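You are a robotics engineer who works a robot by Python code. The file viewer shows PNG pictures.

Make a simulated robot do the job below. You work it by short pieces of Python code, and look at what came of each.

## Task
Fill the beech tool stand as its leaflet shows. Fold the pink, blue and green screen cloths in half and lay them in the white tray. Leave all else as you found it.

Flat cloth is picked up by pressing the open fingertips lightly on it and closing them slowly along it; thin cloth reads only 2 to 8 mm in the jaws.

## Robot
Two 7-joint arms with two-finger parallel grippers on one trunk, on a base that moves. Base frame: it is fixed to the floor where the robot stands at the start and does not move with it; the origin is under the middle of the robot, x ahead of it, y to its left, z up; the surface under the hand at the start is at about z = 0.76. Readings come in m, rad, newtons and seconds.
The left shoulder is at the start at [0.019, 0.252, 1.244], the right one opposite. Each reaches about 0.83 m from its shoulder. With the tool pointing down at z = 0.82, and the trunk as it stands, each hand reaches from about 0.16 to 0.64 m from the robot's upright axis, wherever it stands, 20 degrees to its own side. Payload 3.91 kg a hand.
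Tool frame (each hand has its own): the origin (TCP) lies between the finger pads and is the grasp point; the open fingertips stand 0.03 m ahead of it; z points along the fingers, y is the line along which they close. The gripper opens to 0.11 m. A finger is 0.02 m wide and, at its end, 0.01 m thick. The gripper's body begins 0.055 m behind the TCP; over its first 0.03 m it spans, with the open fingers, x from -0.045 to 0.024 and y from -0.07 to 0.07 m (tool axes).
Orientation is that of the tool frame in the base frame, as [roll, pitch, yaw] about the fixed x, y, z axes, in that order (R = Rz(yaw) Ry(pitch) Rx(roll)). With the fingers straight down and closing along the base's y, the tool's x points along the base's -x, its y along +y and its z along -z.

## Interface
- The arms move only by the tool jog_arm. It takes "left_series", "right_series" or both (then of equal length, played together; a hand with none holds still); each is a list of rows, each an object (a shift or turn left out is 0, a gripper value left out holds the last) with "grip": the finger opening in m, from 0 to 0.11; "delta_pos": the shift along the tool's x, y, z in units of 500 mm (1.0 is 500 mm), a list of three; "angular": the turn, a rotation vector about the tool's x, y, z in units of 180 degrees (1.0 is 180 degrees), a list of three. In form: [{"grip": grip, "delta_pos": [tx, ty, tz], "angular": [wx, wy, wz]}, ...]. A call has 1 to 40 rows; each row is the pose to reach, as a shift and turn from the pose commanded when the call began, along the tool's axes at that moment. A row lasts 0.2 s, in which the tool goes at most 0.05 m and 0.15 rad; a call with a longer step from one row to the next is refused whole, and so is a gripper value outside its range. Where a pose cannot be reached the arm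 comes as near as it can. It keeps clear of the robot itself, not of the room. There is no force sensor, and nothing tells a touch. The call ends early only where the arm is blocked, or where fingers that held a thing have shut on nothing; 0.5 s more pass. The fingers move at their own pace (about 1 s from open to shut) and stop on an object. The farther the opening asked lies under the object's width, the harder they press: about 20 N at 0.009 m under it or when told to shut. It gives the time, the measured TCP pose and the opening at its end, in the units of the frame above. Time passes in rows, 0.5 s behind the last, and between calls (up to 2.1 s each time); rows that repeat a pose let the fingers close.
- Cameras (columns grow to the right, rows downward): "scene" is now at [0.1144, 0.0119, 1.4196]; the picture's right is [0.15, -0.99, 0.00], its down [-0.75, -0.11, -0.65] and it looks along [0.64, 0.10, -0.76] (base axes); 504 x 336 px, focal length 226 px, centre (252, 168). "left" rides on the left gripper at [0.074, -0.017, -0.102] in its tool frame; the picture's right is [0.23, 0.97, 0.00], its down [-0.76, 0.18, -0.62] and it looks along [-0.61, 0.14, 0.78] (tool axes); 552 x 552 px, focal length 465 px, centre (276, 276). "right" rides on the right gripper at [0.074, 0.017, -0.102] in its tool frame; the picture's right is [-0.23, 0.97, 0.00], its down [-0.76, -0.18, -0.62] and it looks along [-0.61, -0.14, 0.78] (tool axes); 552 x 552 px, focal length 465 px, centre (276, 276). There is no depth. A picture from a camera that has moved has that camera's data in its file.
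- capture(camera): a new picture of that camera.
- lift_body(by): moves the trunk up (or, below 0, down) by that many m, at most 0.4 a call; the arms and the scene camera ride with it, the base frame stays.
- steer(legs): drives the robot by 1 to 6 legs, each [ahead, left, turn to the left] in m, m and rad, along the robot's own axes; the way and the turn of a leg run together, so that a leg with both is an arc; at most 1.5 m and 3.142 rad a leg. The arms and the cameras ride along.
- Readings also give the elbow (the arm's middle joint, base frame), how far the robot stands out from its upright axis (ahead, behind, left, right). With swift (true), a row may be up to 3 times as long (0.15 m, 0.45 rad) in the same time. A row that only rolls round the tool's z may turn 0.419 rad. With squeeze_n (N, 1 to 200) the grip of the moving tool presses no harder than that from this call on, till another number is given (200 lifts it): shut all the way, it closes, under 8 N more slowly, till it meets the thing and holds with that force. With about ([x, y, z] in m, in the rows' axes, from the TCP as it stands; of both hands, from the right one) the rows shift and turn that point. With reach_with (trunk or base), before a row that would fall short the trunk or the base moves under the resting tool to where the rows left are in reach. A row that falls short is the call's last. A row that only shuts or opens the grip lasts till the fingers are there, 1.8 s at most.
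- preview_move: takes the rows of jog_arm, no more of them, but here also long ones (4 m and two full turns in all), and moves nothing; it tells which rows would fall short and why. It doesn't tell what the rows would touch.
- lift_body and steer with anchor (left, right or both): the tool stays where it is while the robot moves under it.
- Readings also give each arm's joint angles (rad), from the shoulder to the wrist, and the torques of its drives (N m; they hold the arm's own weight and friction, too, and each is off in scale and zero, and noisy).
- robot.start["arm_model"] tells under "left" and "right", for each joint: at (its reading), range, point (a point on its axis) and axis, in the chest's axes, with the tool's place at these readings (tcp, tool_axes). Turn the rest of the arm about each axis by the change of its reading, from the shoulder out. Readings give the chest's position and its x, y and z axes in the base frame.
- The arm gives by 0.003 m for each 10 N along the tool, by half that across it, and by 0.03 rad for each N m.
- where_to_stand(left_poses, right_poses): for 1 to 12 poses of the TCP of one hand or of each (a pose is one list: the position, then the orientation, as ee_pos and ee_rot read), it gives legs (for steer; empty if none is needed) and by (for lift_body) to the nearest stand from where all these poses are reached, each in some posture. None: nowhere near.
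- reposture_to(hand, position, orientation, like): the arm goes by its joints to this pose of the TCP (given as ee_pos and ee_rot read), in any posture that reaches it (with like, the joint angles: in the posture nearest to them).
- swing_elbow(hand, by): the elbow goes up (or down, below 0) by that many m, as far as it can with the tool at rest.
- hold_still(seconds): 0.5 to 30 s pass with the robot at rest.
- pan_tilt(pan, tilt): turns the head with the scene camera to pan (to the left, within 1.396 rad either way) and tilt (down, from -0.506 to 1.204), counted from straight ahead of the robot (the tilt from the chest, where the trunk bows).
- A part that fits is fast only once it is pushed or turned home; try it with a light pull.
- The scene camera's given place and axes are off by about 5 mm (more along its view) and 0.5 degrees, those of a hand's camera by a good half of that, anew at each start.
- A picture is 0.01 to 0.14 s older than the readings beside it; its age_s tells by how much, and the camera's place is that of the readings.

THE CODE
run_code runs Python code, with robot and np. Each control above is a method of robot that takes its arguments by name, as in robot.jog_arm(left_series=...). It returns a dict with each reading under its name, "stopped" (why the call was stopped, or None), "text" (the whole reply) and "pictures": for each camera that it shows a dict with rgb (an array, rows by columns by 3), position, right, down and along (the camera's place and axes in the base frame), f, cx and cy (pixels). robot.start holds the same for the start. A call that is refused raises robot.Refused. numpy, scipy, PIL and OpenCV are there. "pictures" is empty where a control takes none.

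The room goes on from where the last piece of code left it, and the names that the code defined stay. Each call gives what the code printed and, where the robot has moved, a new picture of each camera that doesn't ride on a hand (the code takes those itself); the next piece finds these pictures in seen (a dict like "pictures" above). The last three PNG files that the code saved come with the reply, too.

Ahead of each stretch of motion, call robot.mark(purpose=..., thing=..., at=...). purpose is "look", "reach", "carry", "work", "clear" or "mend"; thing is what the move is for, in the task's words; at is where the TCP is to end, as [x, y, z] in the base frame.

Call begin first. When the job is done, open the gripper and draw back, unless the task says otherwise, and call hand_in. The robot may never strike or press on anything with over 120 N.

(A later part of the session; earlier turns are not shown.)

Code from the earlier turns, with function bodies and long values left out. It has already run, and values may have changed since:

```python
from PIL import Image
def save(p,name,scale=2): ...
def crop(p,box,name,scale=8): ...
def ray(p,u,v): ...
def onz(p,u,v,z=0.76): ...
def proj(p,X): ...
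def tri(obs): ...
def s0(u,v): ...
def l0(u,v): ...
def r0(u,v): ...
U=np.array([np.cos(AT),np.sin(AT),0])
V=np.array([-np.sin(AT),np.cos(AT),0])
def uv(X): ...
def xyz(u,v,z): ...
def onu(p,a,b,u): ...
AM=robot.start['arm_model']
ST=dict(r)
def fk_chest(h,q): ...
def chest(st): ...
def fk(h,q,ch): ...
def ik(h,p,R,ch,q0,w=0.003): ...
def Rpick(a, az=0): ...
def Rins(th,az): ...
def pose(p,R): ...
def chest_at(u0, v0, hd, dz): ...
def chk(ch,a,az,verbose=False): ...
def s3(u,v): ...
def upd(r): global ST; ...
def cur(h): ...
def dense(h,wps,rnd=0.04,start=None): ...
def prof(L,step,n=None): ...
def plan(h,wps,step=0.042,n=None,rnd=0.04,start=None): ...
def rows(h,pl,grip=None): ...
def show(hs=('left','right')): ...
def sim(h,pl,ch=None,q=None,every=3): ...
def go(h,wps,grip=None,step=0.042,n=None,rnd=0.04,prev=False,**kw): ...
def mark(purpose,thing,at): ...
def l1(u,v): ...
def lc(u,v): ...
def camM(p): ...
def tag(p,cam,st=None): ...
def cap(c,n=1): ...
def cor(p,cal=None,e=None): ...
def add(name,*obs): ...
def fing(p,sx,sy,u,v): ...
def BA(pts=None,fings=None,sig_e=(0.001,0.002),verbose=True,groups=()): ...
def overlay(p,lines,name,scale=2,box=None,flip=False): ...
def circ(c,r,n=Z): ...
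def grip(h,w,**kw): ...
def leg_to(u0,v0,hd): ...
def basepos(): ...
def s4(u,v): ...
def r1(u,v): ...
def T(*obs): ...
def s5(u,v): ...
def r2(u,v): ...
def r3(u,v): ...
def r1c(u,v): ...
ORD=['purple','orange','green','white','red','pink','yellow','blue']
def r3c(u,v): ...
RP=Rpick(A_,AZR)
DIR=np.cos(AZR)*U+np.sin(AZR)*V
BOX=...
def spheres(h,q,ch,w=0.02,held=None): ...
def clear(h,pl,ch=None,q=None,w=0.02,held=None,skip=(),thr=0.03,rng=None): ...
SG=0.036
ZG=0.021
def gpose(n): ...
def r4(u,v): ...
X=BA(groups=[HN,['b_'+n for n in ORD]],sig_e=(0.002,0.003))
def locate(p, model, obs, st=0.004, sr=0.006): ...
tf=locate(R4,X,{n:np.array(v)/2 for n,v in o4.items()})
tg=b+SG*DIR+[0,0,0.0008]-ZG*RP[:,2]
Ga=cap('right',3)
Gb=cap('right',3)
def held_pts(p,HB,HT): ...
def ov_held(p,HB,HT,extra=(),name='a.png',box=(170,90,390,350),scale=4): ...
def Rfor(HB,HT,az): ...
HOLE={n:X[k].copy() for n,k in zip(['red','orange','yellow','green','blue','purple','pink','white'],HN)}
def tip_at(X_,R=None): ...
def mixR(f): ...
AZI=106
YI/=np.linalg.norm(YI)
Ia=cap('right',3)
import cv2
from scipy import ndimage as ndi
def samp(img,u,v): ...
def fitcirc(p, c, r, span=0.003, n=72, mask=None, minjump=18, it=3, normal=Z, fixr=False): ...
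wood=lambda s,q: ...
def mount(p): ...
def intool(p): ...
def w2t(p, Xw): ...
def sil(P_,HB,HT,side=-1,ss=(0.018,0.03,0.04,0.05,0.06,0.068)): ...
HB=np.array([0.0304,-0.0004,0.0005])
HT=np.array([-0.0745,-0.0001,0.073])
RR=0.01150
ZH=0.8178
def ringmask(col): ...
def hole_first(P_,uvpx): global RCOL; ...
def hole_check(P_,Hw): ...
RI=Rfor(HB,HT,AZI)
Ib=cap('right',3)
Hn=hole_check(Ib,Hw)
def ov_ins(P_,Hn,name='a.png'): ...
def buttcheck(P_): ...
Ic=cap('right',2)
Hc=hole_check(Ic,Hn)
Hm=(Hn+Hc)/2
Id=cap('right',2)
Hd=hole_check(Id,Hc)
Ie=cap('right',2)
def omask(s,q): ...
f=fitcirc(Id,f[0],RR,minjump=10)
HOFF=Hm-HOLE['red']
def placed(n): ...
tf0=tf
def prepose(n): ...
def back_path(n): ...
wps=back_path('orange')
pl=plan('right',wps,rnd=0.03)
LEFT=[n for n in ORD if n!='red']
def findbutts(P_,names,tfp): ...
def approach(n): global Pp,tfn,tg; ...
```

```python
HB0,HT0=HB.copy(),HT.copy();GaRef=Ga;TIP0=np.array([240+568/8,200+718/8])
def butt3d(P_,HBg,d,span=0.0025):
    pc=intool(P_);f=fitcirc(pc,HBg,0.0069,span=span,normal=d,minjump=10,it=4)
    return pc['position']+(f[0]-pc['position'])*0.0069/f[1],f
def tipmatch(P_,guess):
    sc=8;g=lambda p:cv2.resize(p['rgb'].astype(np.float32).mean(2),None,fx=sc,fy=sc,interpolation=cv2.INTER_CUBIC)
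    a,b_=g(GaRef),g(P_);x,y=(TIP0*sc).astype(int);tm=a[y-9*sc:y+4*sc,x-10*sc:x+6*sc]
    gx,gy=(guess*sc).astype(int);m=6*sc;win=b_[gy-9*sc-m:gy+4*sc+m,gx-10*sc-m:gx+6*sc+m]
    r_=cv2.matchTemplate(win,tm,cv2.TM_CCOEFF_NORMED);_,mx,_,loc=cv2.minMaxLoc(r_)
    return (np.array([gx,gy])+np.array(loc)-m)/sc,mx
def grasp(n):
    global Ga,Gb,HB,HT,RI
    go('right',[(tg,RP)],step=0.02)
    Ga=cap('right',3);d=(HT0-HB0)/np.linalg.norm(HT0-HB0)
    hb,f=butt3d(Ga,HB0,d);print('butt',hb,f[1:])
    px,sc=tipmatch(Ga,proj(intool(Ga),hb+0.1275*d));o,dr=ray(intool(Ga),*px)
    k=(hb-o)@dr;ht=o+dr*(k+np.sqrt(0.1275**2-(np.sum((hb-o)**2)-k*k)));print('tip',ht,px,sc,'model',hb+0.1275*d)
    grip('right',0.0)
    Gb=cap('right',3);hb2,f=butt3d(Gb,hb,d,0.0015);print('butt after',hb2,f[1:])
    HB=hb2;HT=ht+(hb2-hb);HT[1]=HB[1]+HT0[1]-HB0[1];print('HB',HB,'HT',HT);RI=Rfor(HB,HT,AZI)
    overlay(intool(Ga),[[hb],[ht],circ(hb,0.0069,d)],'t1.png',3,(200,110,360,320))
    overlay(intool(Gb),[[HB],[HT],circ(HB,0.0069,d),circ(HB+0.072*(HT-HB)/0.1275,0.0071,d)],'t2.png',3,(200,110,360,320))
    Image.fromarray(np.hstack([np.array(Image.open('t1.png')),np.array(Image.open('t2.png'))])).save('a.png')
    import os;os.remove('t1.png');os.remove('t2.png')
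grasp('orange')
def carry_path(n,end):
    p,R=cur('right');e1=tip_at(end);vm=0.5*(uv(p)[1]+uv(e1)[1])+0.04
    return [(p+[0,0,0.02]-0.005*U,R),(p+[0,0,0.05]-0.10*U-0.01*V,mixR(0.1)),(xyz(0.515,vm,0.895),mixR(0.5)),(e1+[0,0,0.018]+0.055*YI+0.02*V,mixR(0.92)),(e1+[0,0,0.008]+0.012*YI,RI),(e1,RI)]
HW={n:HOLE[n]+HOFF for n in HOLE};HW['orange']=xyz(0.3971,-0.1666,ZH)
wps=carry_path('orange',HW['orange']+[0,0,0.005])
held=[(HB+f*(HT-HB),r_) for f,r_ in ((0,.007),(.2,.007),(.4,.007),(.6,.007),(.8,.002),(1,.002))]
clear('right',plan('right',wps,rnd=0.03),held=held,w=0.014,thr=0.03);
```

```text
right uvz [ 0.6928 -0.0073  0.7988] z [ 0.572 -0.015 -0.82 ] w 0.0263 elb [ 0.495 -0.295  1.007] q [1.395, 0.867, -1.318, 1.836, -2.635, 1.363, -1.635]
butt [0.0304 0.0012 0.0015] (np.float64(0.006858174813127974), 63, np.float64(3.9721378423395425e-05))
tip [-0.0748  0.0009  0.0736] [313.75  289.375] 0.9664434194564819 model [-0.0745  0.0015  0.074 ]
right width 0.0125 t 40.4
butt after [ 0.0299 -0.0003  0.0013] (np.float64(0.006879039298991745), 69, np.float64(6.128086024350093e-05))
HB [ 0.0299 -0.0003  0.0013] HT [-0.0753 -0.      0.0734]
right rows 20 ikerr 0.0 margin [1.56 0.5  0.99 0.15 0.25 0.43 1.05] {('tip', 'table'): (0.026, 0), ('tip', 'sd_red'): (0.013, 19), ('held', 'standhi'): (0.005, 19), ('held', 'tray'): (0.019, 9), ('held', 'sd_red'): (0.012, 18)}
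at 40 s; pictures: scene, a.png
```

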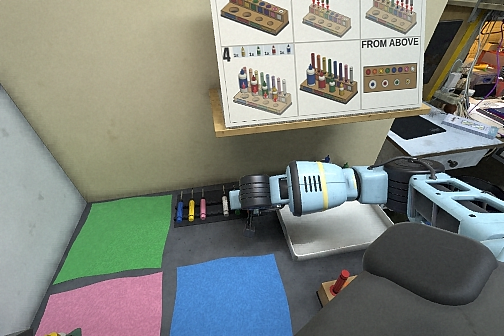

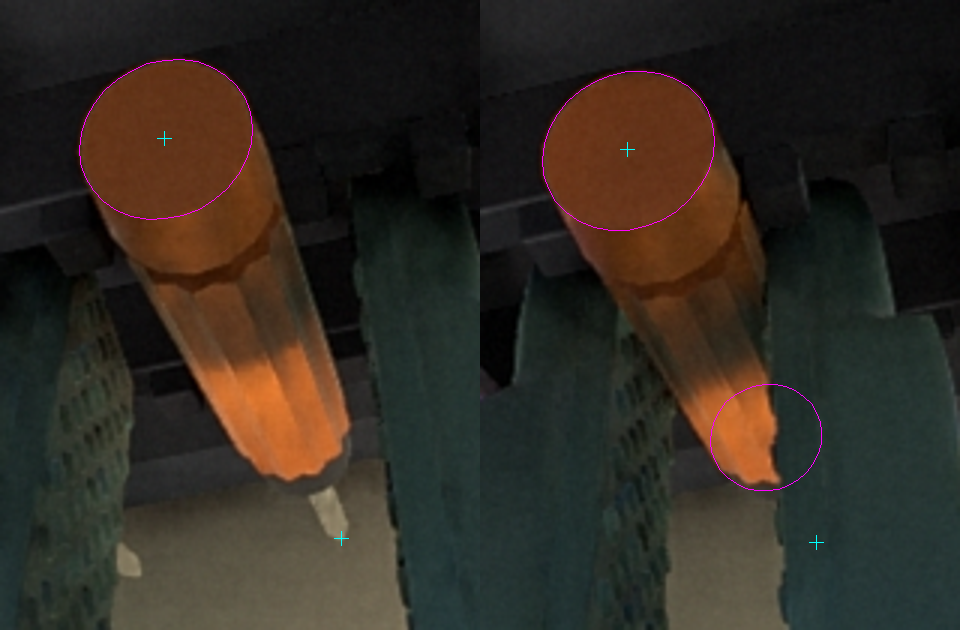

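```python
def ringmask(col):
    return lambda s,q:s[-1,0]>s[-1,1]>s[-1,2] and s[-1,0]>80 and s[-1,0]-s[-1,2]>20 and np.linalg.norm(s[2]/np.linalg.norm(s[2])-col/np.linalg.norm(col))<0.08 and abs(np.log(s[2].sum()/col.sum()))<0.3
def over(n):
    global Ib,Hn,RCOL
    mark('carry',n+' screwdriver',tip_at(HW[n]-[0,0,0.043]))
    go('right',carry_path(n,HW[n]+[0,0,0.005]),rnd=0.03)
    Ib=cap('right',3);buttcheck(Ib)
    q=proj(cor(Ib),HW[n]-0.008*YI);RCOL=samp(Ib['rgb'],np.array([q[0]]),np.array([q[1]]))[0];print(RCOL)
    Hn=hole_check(Ib,HW[n]);print('vs predicted',uv(Hn-HW[n])*1000);ov_ins(Ib,Hn)
over('orange')
```

```text
right uvz [ 0.4013 -0.1831  0.926 ] z [-0.222  0.794 -0.566] w 0.0125 elb [ 0.259 -0.479  1.234] q [1.271, 2.063, -1.525, 2.349, -0.468, 0.829, -1.997]
butt shift mm [ 0.02 -0.09  0.03] r 6.9 72
[179.6641  99.9627  57.7928]
arc pts 26 res 6e-05 hole-tip (u,v,z) mm [ 0.93 -0.01 -4.75] axis [ 0.0016 -0.0002 -1.0039]
vs predicted [ 0.2518  0.6468 -0.1327]
at 45 s; pictures: scene, a.png
```

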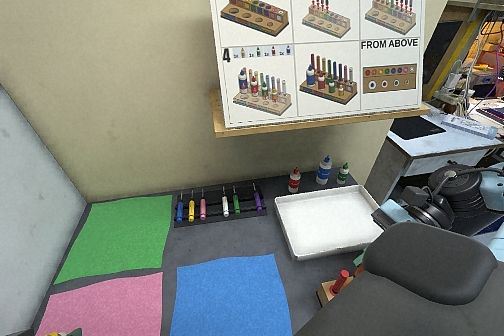

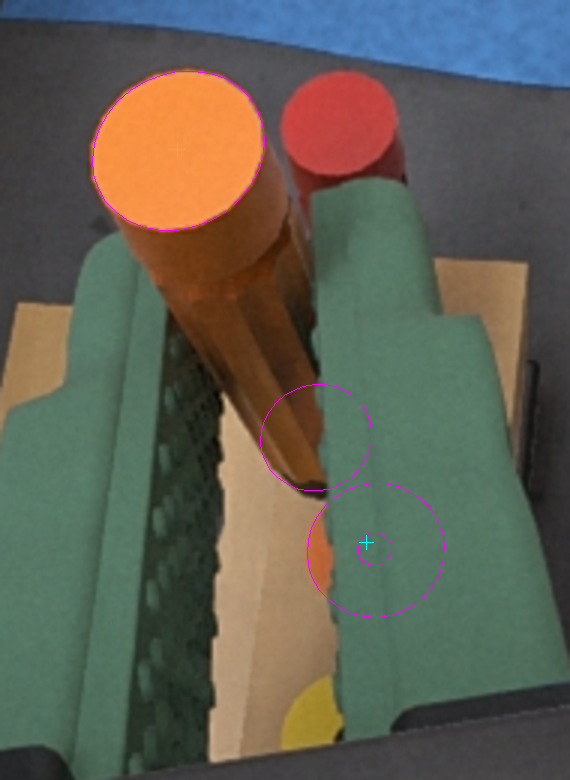

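```python
def insert(n):
    global Ic,Id,Ie,Hc,Hd
    go('right',[(tip_at(Hn+[0,0,0.002]),RI),(tip_at(Hn+[0,0,-0.007]),RI)],n=4,rnd=0)
    Ic=cap('right',2);f=buttcheck(Ic);Hc=hole_check(Ic,Hn);ov_ins(Ic,Hc,'b.png')
    depth=Hn[2]-(Ic['tp']+Ic['tR']@HT)[2]
    if np.linalg.norm(f[0]-HB)>0.0005 or abs(f[1]-0.0069)>0.00008 or depth<0.0055:print('NOT IN?',depth);return False
    go('right',[(tip_at((Hn+Hc)/2+[0,0,-0.043]),RI)],step=0.012)
    Id=cap('right',2);f=buttcheck(Id)
    if np.linalg.norm(f[0]-HB)>0.001:print('SLIP');ov_ins(Id,Hc);return False
    mark('clear',n+' screwdriver',cur('right')[0]-0.04*RI[:,2])
    grip('right',0.026)
    Ie=cap('right',2);ov_ins(Ie,Hc);placed(n);LEFT.remove(n)
    import os;os.remove('b.png')
    names=list(HOLE);i=names.index(n)
    if i<7:
        g=(Hn+Hc)/2+HOLE[names[i+1]]-HOLE[n];g[2]=ZH
        f=fitcirc(Ie,g,0.0029,span=0.002);print('next',names[i+1],uv(f[0]),f[1:],'guess',uv(g))
        HW[names[i+1]]=(f[0]+g)/2 if np.linalg.norm(f[0]-g)<0.002 else g
    return True
insert('orange')
```

```text
right uvz [ 0.4028 -0.1822  0.9146] z [-0.23   0.791 -0.566] w 0.0125 elb [ 0.268 -0.48   1.227] q [1.264, 2.026, -1.545, 2.328, -0.478, 0.815, -2.014]
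butt shift mm [ 0.02 -0.1   0.04] r 6.91 72
arc pts 39 res 3e-05 hole-tip (u,v,z) mm [-0.41 -0.7   6.8 ] axis [ 0.0016 -0.0002 -1.0039]
right uvz [ 0.4024 -0.183   0.8779] z [-0.231  0.791 -0.566] w 0.0125 elb [ 0.289 -0.481  1.207] q [1.25, 1.941, -1.63, 2.271, -0.482, 0.754, -2.093]
butt shift mm [ 0.05 -0.09  0.07] r 6.93 72
right width 0.0255 t 48.0
next yellow [ 0.3972 -0.1978  0.8178] (np.float64(0.0029255511237453397), 72, np.float64(1.90014243395258e-05)) guess [ 0.3973 -0.1982  0.8178]
at 48 s; pictures: scene, a.png
```

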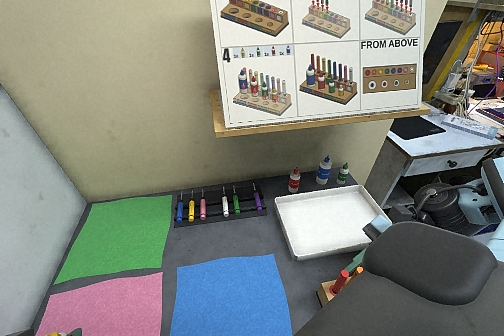

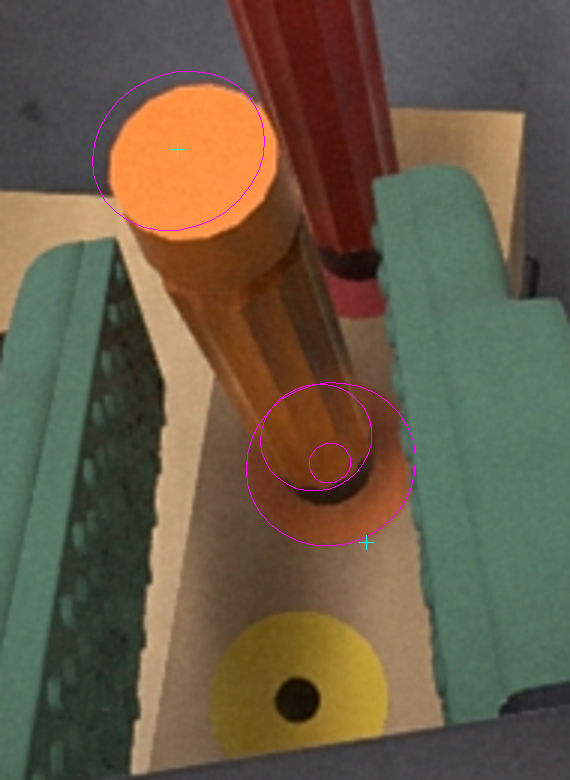

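```python
def clear(h,pl,ch=None,q=None,w=0.02,held=None,skip=(),thr=0.03,rng=None):
    global BEST
    q=np.array(ST[h+'_joint angles']) if q is None else q;ch=chest(ST) if ch is None else ch;best={};emax=0;qs=[]
    for i,(p,R) in enumerate(pl):
        q,e=ik(h,p,R,ch,q);emax=max(emax,e);qs.append(q)
        if rng and not rng[0]<=i<len(pl)+rng[1]:continue
        for n,c,r_ in spheres(h,q,ch,w,held):
            c=uv(c)
            for b,(lo,hi) in BOX.items():
                if b in skip:continue
                d=np.linalg.norm(np.maximum(0,np.maximum(np.array(lo)-c,c-np.array(hi))))-r_
                if d<best.get((n,b),(9,))[0]:best[(n,b)]=(round(d,3),i)
    qs=np.array(qs);rg=np.array(AM[h]['range']);BEST=min([v[0] for v in best.values()]) if emax<0.002 else -1
    print(h,'rows',len(pl),'ikerr',round(emax,4),'margin',np.minimum(qs-rg[:,0],rg[:,1]-qs).min(0).round(2),{k[0]+'/'+k[1]:(float(v[0]),v[1]) for k,v in best.items() if v[0]<thr});return q
def okback(n):
    clear('right',plan('right',back_path(n),rnd=0.03),w=0.026,thr=0.025,rng=(2,0));return BEST>0.008
def okcarry(n):
    clear('right',plan('right',carry_path(n,HW[n]+[0,0,0.005]),rnd=0.03),held=held,w=0.014,thr=0.025,rng=(0,-1));return BEST>0.006
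if okback('yellow'): approach('yellow')
```

```text
right rows 20 ikerr 0.0 margin [1.26 0.55 0.95 0.16 0.39 0.39 0.9 ] {'elbow/shelf': (0.012, 18), 'tip/sd_orange': (0.014, 2), 'finger/sd_orange': (0.022, 2)}
right uvz [0.6798 0.164  0.8273] z [ 0.573 -0.021 -0.819] w 0.0255 elb [ 0.533 -0.135  1.027] q [1.651, 0.407, -1.517, 1.518, -2.525, 1.482, -1.497]
pink [-0.  -0.3  0.3] (np.float64(6.79), 70, np.float64(0.064))
yellow [-0.  -0.4  0.3] (np.float64(6.79), 72, np.float64(0.066))
blue [-0.  -0.3  0.3] (np.float64(6.77), 72, np.float64(0.066))
locate [-0.0001 -0.0003  0.0003] [0.     0.     0.0001] rms px 0.0612172678791965
at 53 s; pictures: scene, a.png
```

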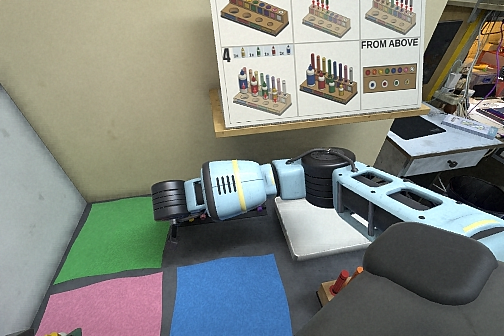

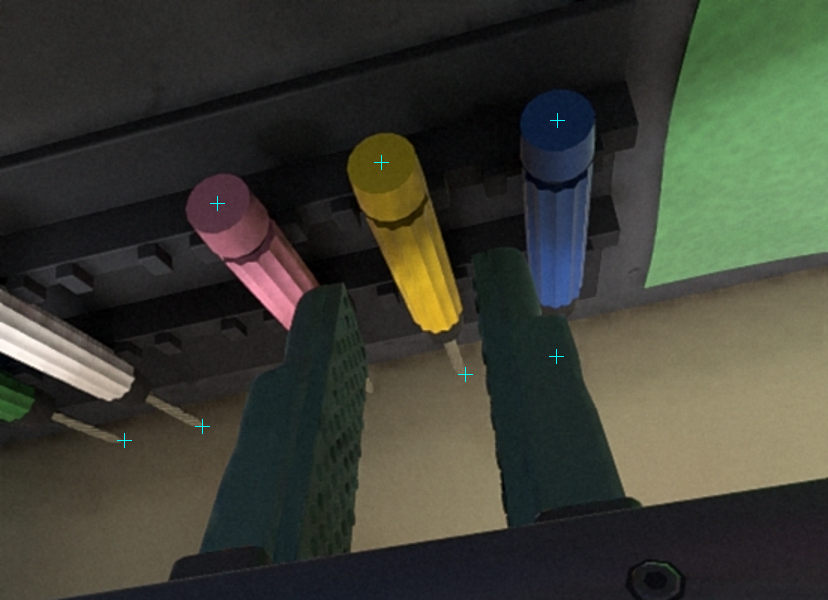

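```python
grasp('yellow')
import shutil;shutil.move('a.png','g.png')
if abs(HT-HT0).max()<0.003 and 0.011<ST['right_width']<0.015 and okcarry('yellow'): over('yellow')
```

```text
right uvz [0.6997 0.1629 0.798 ] z [ 0.571 -0.027 -0.82 ] w 0.0255 elb [ 0.529 -0.127  1.018] q [1.623, 0.377, -1.536, 1.391, -2.541, 1.389, -1.534]
butt [ 0.03    0.0006 -0.0003] (np.float64(0.006909354094412777), 61, np.float64(5.646666553255769e-05))
tip [-0.075   0.0006  0.072 ] [313.375 292.   ] 0.882891833782196 model [-0.0749  0.0009  0.0722]
right width 0.0134 t 54.3
butt after [ 0.0294 -0.0003  0.0008] (np.float64(0.006820125177116333), 63, np.float64(4.8910053278210935e-05))
HB [ 0.0294 -0.0003  0.0008] HT [-0.0756  0.      0.0731]
right rows 20 ikerr 0.0 margin [1.32 0.46 0.94 0.15 0.34 0.36 0.99] {'tip/sd_orange': (0.016, 17), 'held/standhi': (0.012, 18), 'held/sd_orange': (0.01, 18)}
right uvz [ 0.4039 -0.2157  0.9263] z [-0.232  0.793 -0.564] w 0.0134 elb [ 0.249 -0.478  1.242] q [1.269, 2.1, -1.55, 2.265, -0.428, 0.939, -2.091]
butt shift mm [ 0.05 -0.07  0.07] r 6.85 72
[196.1687 162.0065  56.238 ]
arc pts 38 res 3e-05 hole-tip (u,v,z) mm [-1.28  1.2  -4.76] axis [-0.0024  0.0035 -1.0039]
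vs predicted [0.0533 0.39   0.1074]
at 59 s; pictures: scene, g.png, a.png
```

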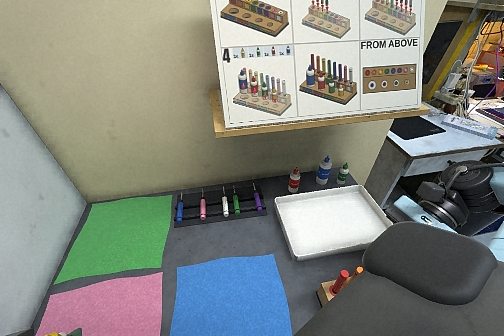

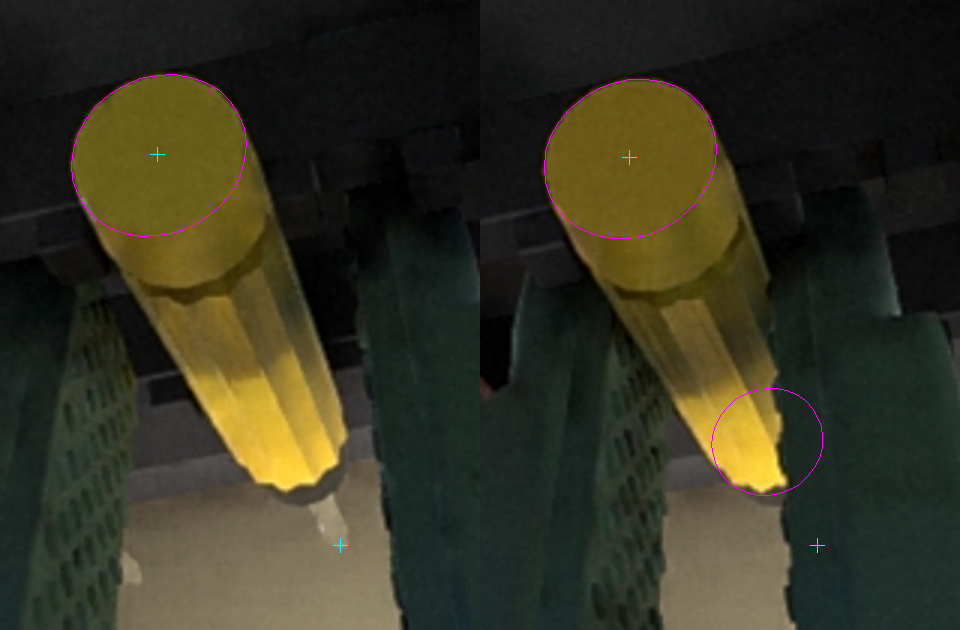

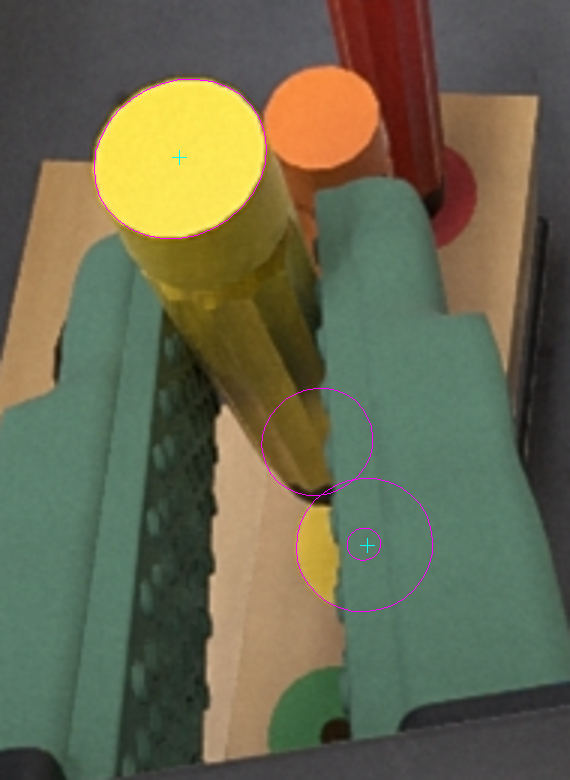

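```python
ok=insert('yellow');shutil.move('a.png','g.png')
if ok and okback('green'): approach('green')
```

```text
right uvz [ 0.4018 -0.2143  0.915 ] z [-0.223  0.793 -0.567] w 0.0134 elb [ 0.253 -0.479  1.237] q [1.267, 2.08, -1.585, 2.265, -0.435, 0.902, -2.117]
butt shift mm [ 0.05 -0.07  0.07] r 6.86 72
arc pts 38 res 5e-05 hole-tip (u,v,z) mm [-0.19  0.17  6.81] axis [ 0.0048  0.0014 -1.0039]
right uvz [ 0.402  -0.2138  0.8786] z [-0.23   0.789 -0.569] w 0.0134 elb [ 0.276 -0.481  1.217] q [1.253, 1.988, -1.66, 2.21, -0.443, 0.841, -2.171]
butt shift mm [ 0.03 -0.08  0.05] r 6.86 72
right width 0.0265 t 62.0
next green [ 0.397  -0.2296  0.8178] (np.float64(0.0029594938569327003), 72, np.float64(4.5528459210678355e-05)) guess [ 0.3972 -0.2298  0.8178]
right rows 20 ikerr 0.0 margin [1.47 0.52 0.93 0.15 0.27 0.38 0.83] {'tip/sd_yellow': (0.014, 2), 'finger/sd_yellow': (0.022, 2)}
right uvz [0.6766 0.0267 0.8271] z [ 0.575 -0.027 -0.818] w 0.0265 elb [ 0.504 -0.269  1.005] q [1.422, 0.785, -1.288, 1.874, -2.628, 1.504, -1.616]
purple [-0.  -0.3 -0.9] (np.float64(6.87), 71, np.float64(0.068))
green [ 0.   0.5 -0.7] (np.float64(6.86), 72, np.float64(0.063))
white [ 0.   0.9 -0.4] (np.float64(6.88), 72, np.float64(0.048))
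locate [-0.0012  0.0007  0.0003] [ 0.0024 -0.0001 -0.0017] rms px 0.19934686872452553
at 66 s; pictures: scene, g.png, a.png
```

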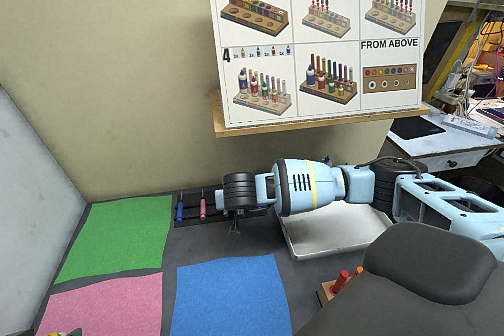

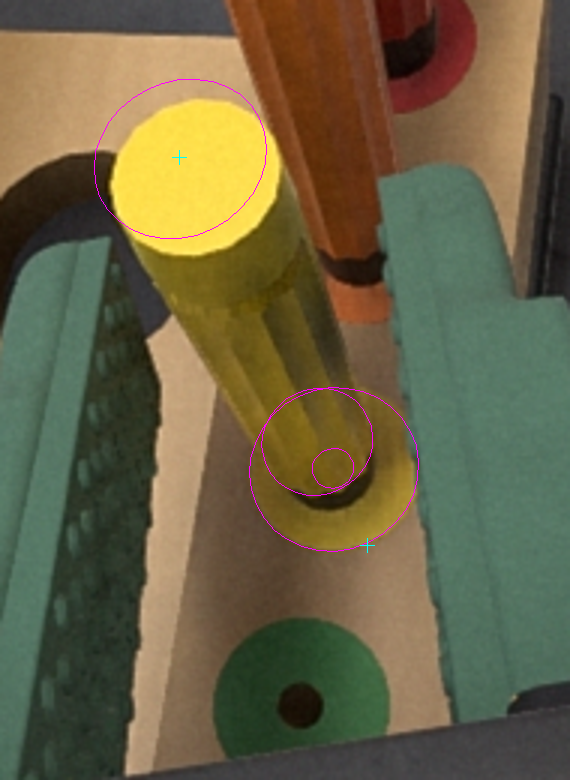

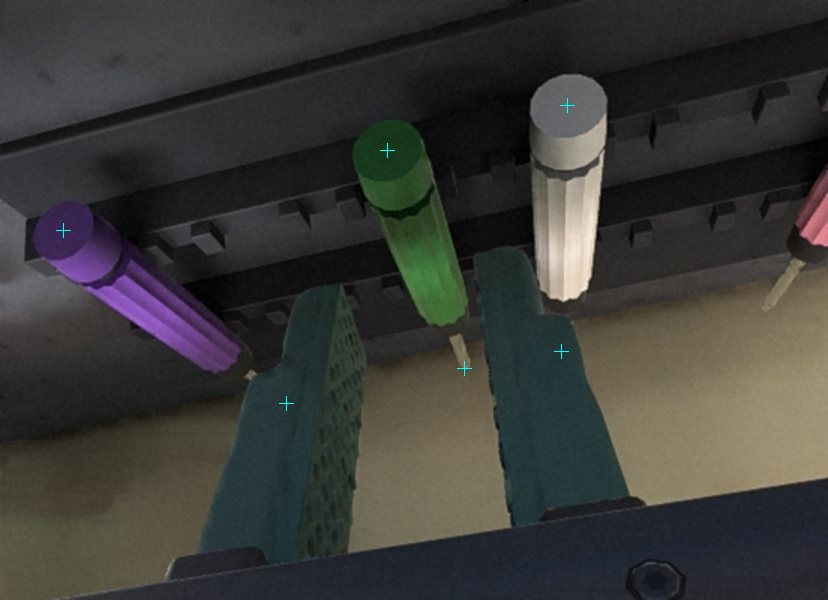

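```python
DEPTH=0.045
def insert(n):
    global Ic,Id,Ie,Hc,Hd
    f0=buttcheck(Ib)
    go('right',[(tip_at(Hn+[0,0,0.002]),RI),(tip_at(Hn+[0,0,-0.007]),RI)],n=4,rnd=0)
    Ic=cap('right',2);f=buttcheck(Ic);Hc=hole_check(Ic,Hn)
    depth=Hn[2]-(Ic['tp']+Ic['tR']@HT)[2]
    if np.linalg.norm(f[0]-f0[0])>0.0004 or abs(f[1]-f0[1])>0.00006 or depth<0.0053:print('NOT IN?',depth);ov_ins(Ic,Hc);return False
    go('right',[(tip_at((Hn+Hc)/2+[0,0,-DEPTH]),RI)],step=0.012)
    Id=cap('right',2);f=buttcheck(Id)
    if np.linalg.norm(f[0]-HB)>0.001:print('SLIP');ov_ins(Id,Hc);return False
    mark('clear',n+' screwdriver',cur('right')[0]-0.04*RI[:,2])
    grip('right',0.026)
    Ie=cap('right',2);ov_ins(Ie,Hc);placed(n);LEFT.remove(n)
    names=list(HOLE);i=names.index(n)
    if i<7:
        g=(Hn+Hc)/2+HOLE[names[i+1]]-HOLE[n];g[2]=ZH
        f=fitcirc(Ie,g,0.0029,span=0.002);print('next',names[i+1],uv(f[0]),f[1:],'guess',uv(g))
        HW[names[i+1]]=(f[0]+g)/2 if np.linalg.norm(f[0]-g)<0.002 else g
    return True
def pick_over(n):
    grasp(n);shutil.move('a.png','g.png')
    if abs(HT-HT0).max()<0.003 and 0.011<ST['right_width']<0.015 and okcarry(n): over(n)
def put_next(n,m):
    ok=insert(n);shutil.move('a.png','g.png')
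    if ok and m and okback(m): approach(m)
pick_over('green')
```

```text
right uvz [0.694  0.0285 0.7985] z [ 0.575 -0.021 -0.818] w 0.0265 elb [ 0.502 -0.262  0.996] q [1.4, 0.757, -1.307, 1.765, -2.656, 1.41, -1.639]
butt [ 0.0302 -0.0005 -0.0002] (np.float64(0.006916164521017557), 63, np.float64(7.484580735909498e-05))
tip [-0.0745 -0.001   0.0726] [310.    290.875] 0.9645035266876221 model [-0.0747 -0.0002  0.0723]
right width 0.0134 t 68.1
butt after [ 0.03   -0.0002  0.0018] (np.float64(0.006805210365151061), 64, np.float64(6.809829758808996e-05))
HB [ 0.03   -0.0002  0.0018] HT [-0.0747  0.0001  0.0746]
right rows 20 ikerr 0.0 margin [1.55 0.42 0.94 0.15 0.23 0.36 0.89] {'tip/sd_yellow': (0.017, 17), 'held/standhi': (0.012, 18), 'held/tray': (0.018, 9), 'held/sd_yellow': (0.011, 18)}
right uvz [ 0.4023 -0.248   0.9264] z [-0.229  0.793 -0.564] w 0.0134 elb [ 0.241 -0.476  1.251] q [1.253, 2.138, -1.576, 2.194, -0.393, 1.023, -2.183]
butt shift mm [-0.04 -0.08 -0.05] r 6.83 72
[ 67.7424 108.4086  69.2636]
arc pts 39 res 4e-05 hole-tip (u,v,z) mm [ 0.26 -0.04 -4.72] axis [-0.003   0.0076 -1.0039]
vs predicted [-0.1817  0.1955  0.1182]
at 73 s; pictures: scene, g.png, a.png
```

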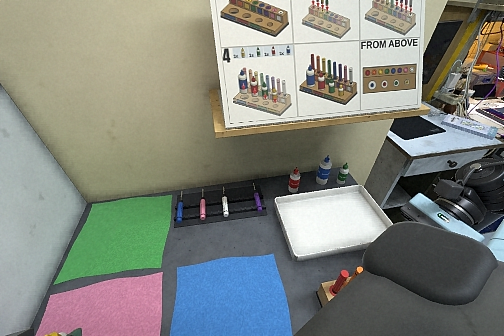

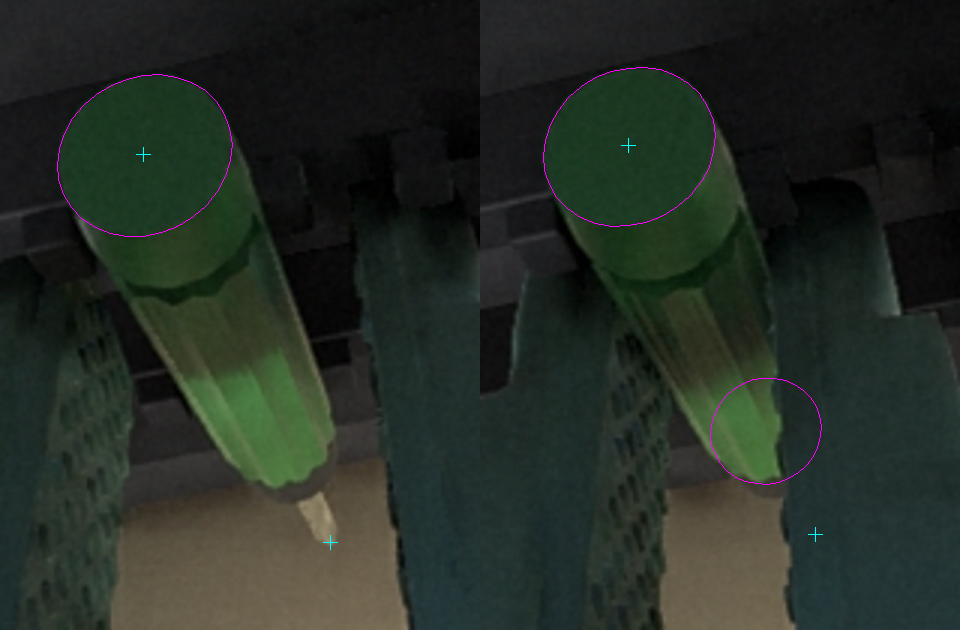

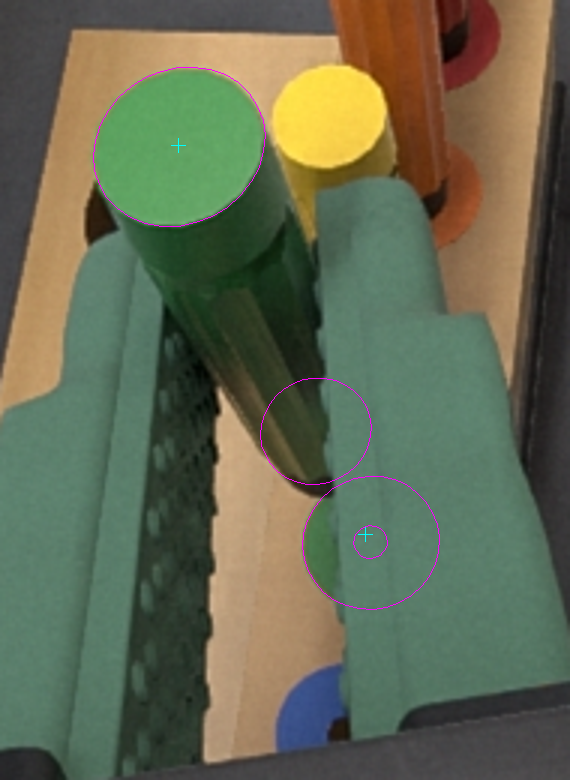

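```python
def collar(P_,HB,HT):
    pc=intool(P_);d=(HT-HB)/np.linalg.norm(HT-HB);e=np.cross([0,1,0],d);e*=-np.sign(e[2]);out=[]
    for y in (-0.0015,-0.0008,0,0.0005):
        rr=np.linspace(0.0062,0.0115,54);q=np.array([proj(pc,HB+0.072*d+r_*e+[0,y,0]) for r_ in rr]);s=samp(P_['rgb'],q[:,0],q[:,1])
        g=np.gradient(ndi.gaussian_filter1d(s.sum(1),1.5));g=np.maximum(g-0.5*g.max(),0);out.append(g@rr/g.sum())
    return np.array(out),e
C0_=collar(Ia,HB0,HT0)[0];print(C0_*1000)
def fixtip(P_):
    global HT,RI
    c,e=collar(P_,HB,HT);dl=np.median(c-C0_);print('collar off mm',((c-C0_)*1000).round(2))
    if abs(dl)<0.002: HT=HT+e*dl*0.1275/0.078;RI=Rfor(HB,HT,AZI)
    print('HT',HT)
fixtip(Ib);Hn=hole_check(Ib,Hn)
```

```text
[7.7487 7.9699 8.1612 8.277 ]
collar off mm [0.84 0.78 0.84 0.77]
HT [-0.0754  0.0001  0.0735]
arc pts 39 res 4e-05 hole-tip (u,v,z) mm [-0.08  1.21 -4.59] axis [-0.0001 -0.0024 -1.004 ]
at 73 s; pictures: none, as the robot has not moved
```

```python
put_next('green','blue')
```

```text
butt shift mm [-0.03 -0.08 -0.05] r 6.86 72
right uvz [ 0.4023 -0.2473  0.9147] z [-0.23   0.792 -0.566] w 0.0134 elb [ 0.247 -0.477  1.245] q [1.251, 2.11, -1.602, 2.182, -0.4, 0.998, -2.201]
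butt shift mm [-0.03 -0.12 -0.04] r 6.89 72
arc pts 37 res 6e-05 hole-tip (u,v,z) mm [-0.15  0.92  7.22] axis [ 0.0004 -0.0044 -1.004 ]
right uvz [ 0.4021 -0.247   0.877 ] z [-0.229  0.792 -0.565] w 0.0134 elb [ 0.268 -0.481  1.223] q [1.25, 2.018, -1.689, 2.128, -0.401, 0.934, -2.271]
butt shift mm [ 0.03 -0.09  0.04] r 6.94 72
right width 0.0265 t 75.8
next blue [ 0.3968 -0.2613  0.8178] (np.float64(0.0029463006716784887), 72, np.float64(2.096380581589159e-05)) guess [ 0.397  -0.2618  0.8178]
right rows 20 ikerr 0.0 margin [1.27 0.49 0.89 0.16 0.38 0.37 0.72] {'elbow/shelf': (0.019, 17), 'tip/sd_green': (0.013, 2), 'finger/sd_green': (0.021, 2)}
right uvz [0.6809 0.1987 0.8268] z [ 0.572 -0.018 -0.82 ] w 0.0265 elb [ 0.527 -0.101  1.024] q [1.649, 0.3, -1.496, 1.395, -2.532, 1.475, -1.532]
pink [0.  0.3 0.7] (np.float64(6.76), 72, np.float64(0.076))
blue [0.  0.  0.6] (np.float64(6.74), 72, np.float64(0.063))
locate [ 0.0004 -0.0001  0.0004] [-0.0005  0.      0.0004] rms px 0.05038002760348424
at 81 s; pictures: scene, g.png, a.png
```

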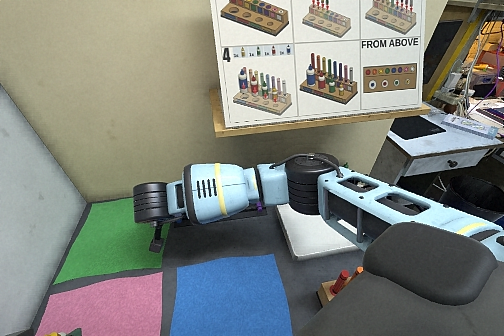

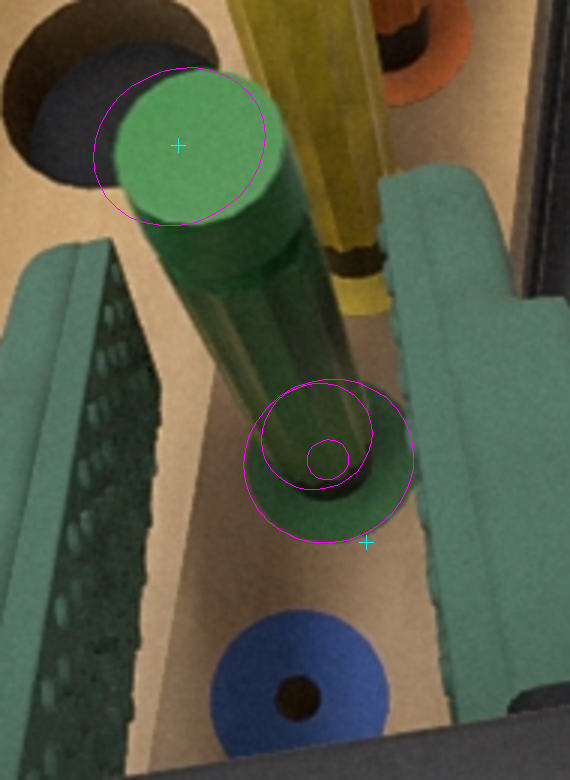

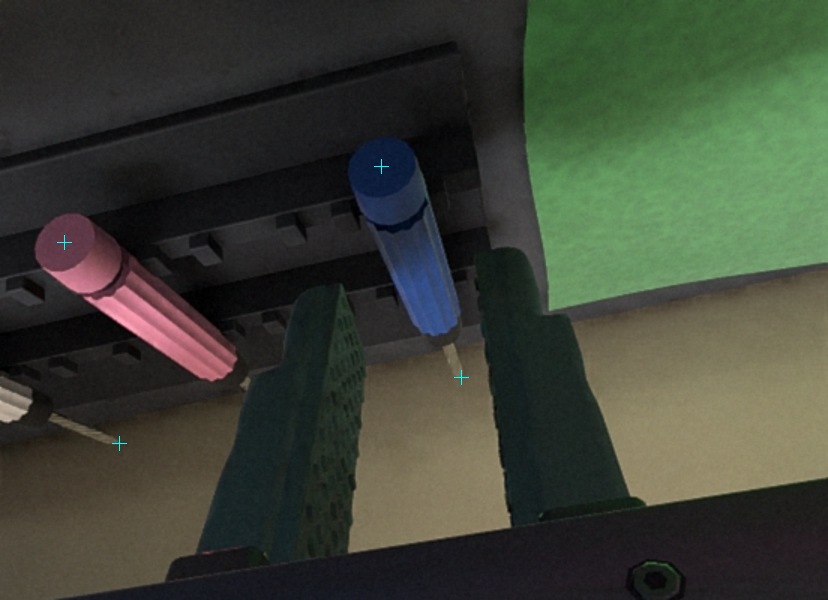

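```python
def pick_over(n):
    global Hn
    grasp(n);shutil.move('a.png','g.png')
    if abs(HT-HT0).max()<0.003 and 0.011<ST['right_width']<0.015 and okcarry(n):
        over(n);fixtip(Ib);Hn=hole_check(Ib,Hn);ov_ins(Ib,Hn)
pick_over('blue')
```

```text
right uvz [0.7022 0.1972 0.7985] z [ 0.572 -0.024 -0.82 ] w 0.0265 elb [ 0.522 -0.092  1.015] q [1.625, 0.271, -1.51, 1.26, -2.546, 1.377, -1.564]
butt [ 0.0299 -0.0001  0.002 ] (np.float64(0.006810377771302751), 69, np.float64(3.737427925270664e-05))
tip [-0.0757  0.      0.0734] [312.375 291.25 ] 0.8538123369216919 model [-0.075   0.0002  0.0745]
right width 0.0133 t 83.0
butt after [ 0.0301 -0.0004  0.0015] (np.float64(0.00693096138569599), 68, np.float64(5.8357729781413886e-05))
HB [ 0.0301 -0.0004  0.0015] HT [-0.0755 -0.0001  0.0729]
right rows 20 ikerr 0.0 margin [1.32 0.4  0.89 0.15 0.33 0.34 0.83] {'tip/sd_green': (0.016, 17), 'held/standhi': (0.012, 18), 'held/tray': (0.022, 11), 'held/sd_green': (0.01, 18)}
right uvz [ 0.4004 -0.2777  0.9256] z [-0.226  0.795 -0.564] w 0.0133 elb [ 0.235 -0.473  1.256] q [1.243, 2.164, -1.606, 2.121, -0.365, 1.1, -2.265]
butt shift mm [ 0.03 -0.02  0.04] r 6.92 72
[ 57.2261  77.1561 118.1272]
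arc pts 29 res 4e-05 hole-tip (u,v,z) mm [ 1.84 -0.65 -4.2 ] axis [ 0.0014 -0.0036 -1.0039]
vs predicted [0.2593 0.0825 0.1294]
collar off mm [0.28 0.25 0.38 0.22]
HT [-0.0758 -0.0001  0.0726]
arc pts 29 res 4e-05 hole-tip (u,v,z) mm [ 1.75 -0.26 -4.07] axis [ 0.0023 -0.0069 -1.0039]
at 88 s; pictures: scene, g.png, a.png
```

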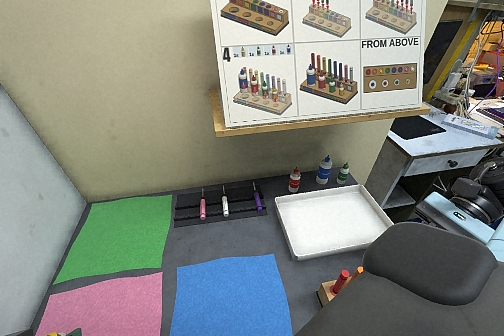

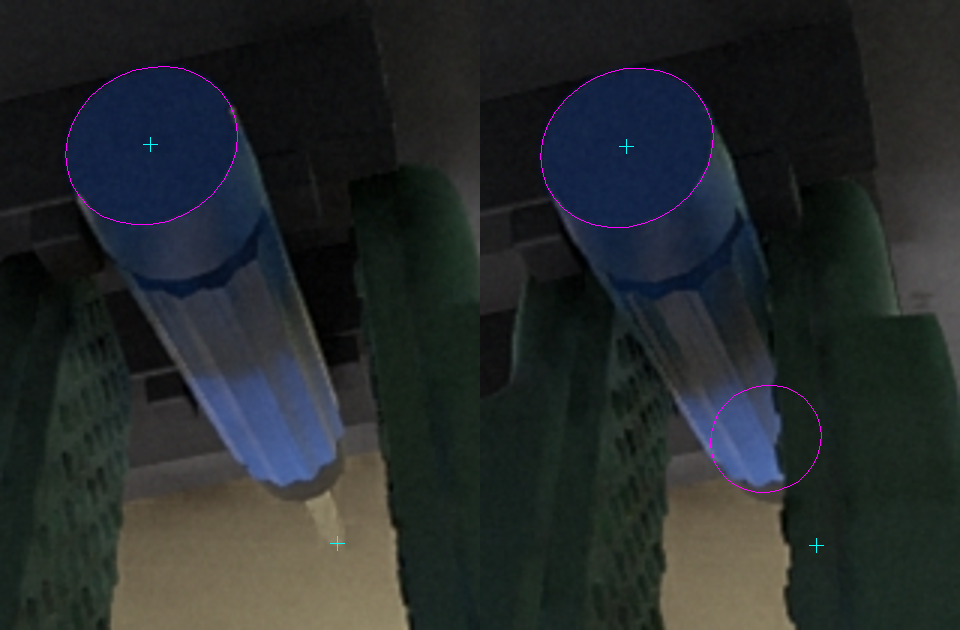

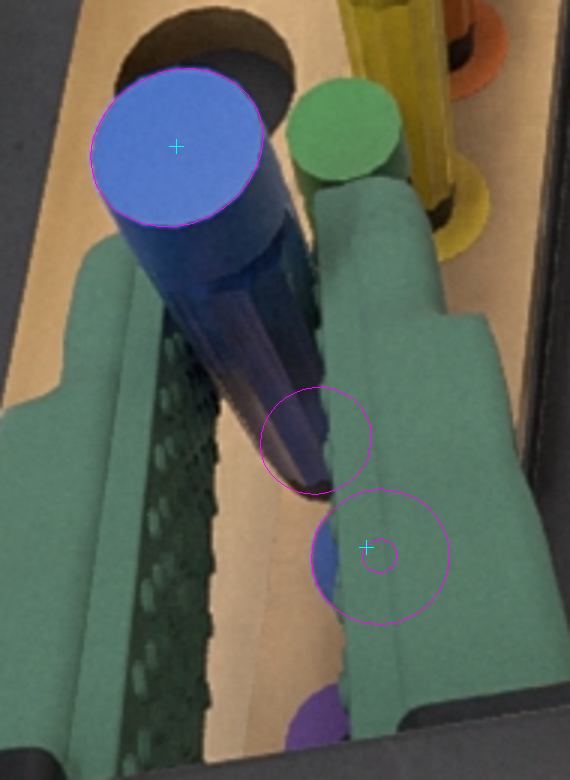

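```python
put_next('blue','purple')
```

```text
butt shift mm [ 0.03 -0.01  0.04] r 6.93 72
right uvz [ 0.4027 -0.2789  0.9149] z [-0.231  0.798 -0.556] w 0.0133 elb [ 0.243 -0.476  1.248] q [1.246, 2.131, -1.628, 2.094, -0.365, 1.096, -2.288]
butt shift mm [ 0.03 -0.    0.05] r 6.93 72
arc pts 41 res 3e-05 hole-tip (u,v,z) mm [-0.48  0.05  6.74] axis [ 0.0037  0.0029 -1.0039]
right uvz [ 0.4021 -0.2791  0.8756] z [-0.23   0.801 -0.552] w 0.0133 elb [ 0.264 -0.48   1.225] q [1.25, 2.035, -1.721, 2.037, -0.358, 1.033, -2.356]
butt shift mm [-0.01 -0.05 -0.01] r 6.89 72
right width 0.0263 t 90.9
next purple [ 0.3968 -0.2933  0.8178] (np.float64(0.0029647796017804105), 72, np.float64(3.5007031320836426e-05)) guess [ 0.3969 -0.2939  0.8178]
right rows 20 ikerr 0.0 margin [1.65 0.49 0.86 0.15 0.24 0.44 0.64] {'tip/tray': (0.019, 19), 'tip/sd_blue': (0.013, 2), 'finger/sd_blue': (0.02, 2)}
right uvz [ 0.6724 -0.0405  0.8276] z [ 0.575 -0.024 -0.818] w 0.0263 elb [ 0.47  -0.33   0.998] q [1.222, 0.951, -1.08, 1.995, -2.655, 1.466, -1.719]
purple [ 0.1  1.8 -1. ] (np.float64(6.91), 71, np.float64(0.055))
locate [-0.0003  0.0019 -0.0007] [0. 0. 0.] rms px 0.025705518100894068
at 96 s; pictures: scene, g.png, a.png
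```

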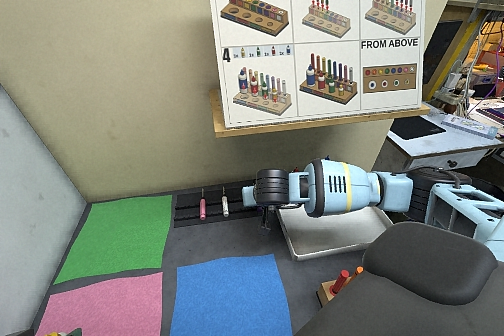

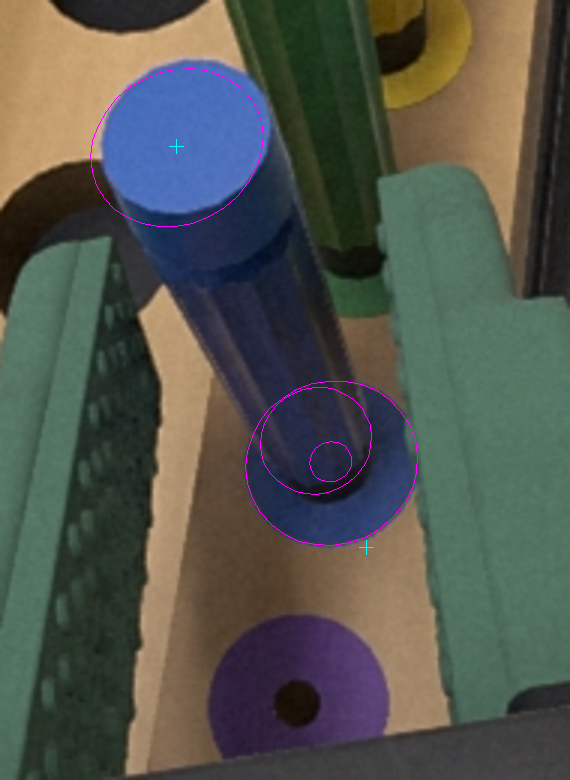

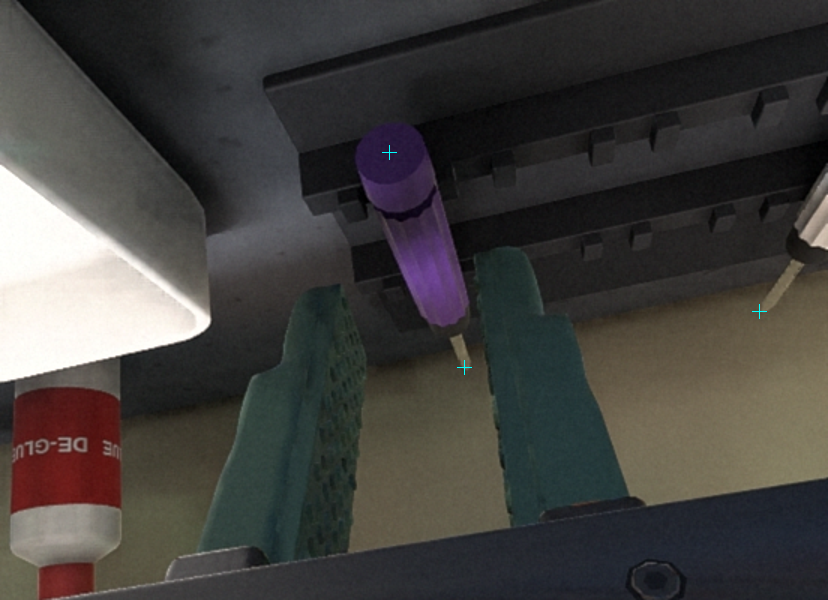

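```python
def carry_path(n,end):
    p,R=cur('right');e1=tip_at(end);vm=0.5*(uv(p)[1]+uv(e1)[1])+0.04
    return [(p+[0,0,0.02]-0.005*U,R),(p+[0,0,0.06]-0.10*U-0.01*V,mixR(0.1)),(xyz(0.515,vm,0.907),mixR(0.5)),(e1+[0,0,0.018]+0.055*YI+0.02*V,mixR(0.92)),(e1+[0,0,0.008]+0.012*YI,RI),(e1,RI)]
pick_over('purple')
```

```text
right uvz [ 0.6925 -0.0391  0.7977] z [ 0.575 -0.021 -0.818] w 0.0263 elb [ 0.47  -0.32   0.988] q [1.206, 0.915, -1.101, 1.874, -2.686, 1.368, -1.749]
butt [ 0.0304 -0.0002 -0.0003] (np.float64(0.006933562556798993), 64, np.float64(7.64257102428582e-05))
tip [-0.0746 -0.0007  0.072 ] [310.75 291.75] 0.976199209690094 model [-0.0745  0.0001  0.0722]
right width 0.0134 t 97.0
butt after [ 0.0303 -0.0002 -0.0002] (np.float64(0.0068904412533305), 65, np.float64(6.974302588059252e-05))
HB [ 0.0303 -0.0002 -0.0002] HT [-0.0747  0.0001  0.0721]
right rows 20 ikerr 0.0 margin [1.64 0.39 0.9  0.14 0.2  0.41 0.73] {'tip/tray': (0.023, 0), 'tip/sd_blue': (0.015, 17), 'finger/tray': (0.023, 0), 'held/standhi': (0.01, 18), 'held/sd_blue': (0.009, 18)}
right uvz [ 0.4013 -0.3097  0.9261] z [-0.226  0.791 -0.568] w 0.0134 elb [ 0.231 -0.474  1.257] q [1.244, 2.173, -1.63, 2.028, -0.358, 1.185, -2.32]
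butt shift mm [-0.02 -0.1  -0.03] r 6.86 72
[ 91.6768  67.6027 118.8799]
arc pts 33 res 5e-05 hole-tip (u,v,z) mm [ 0.57  0.13 -5.87] axis [-0.0018 -0.0007 -1.0039]
vs predicted [ 0.0595  0.2665 -0.0075]
collar off mm [0.33 0.32 0.31 0.31]
HT [-0.075   0.0001  0.0717]
arc pts 33 res 5e-05 hole-tip (u,v,z) mm [ 0.43  0.62 -5.88] axis [-0.0007 -0.0047 -1.0039]
at 101 s; pictures: scene, g.png, a.png
```

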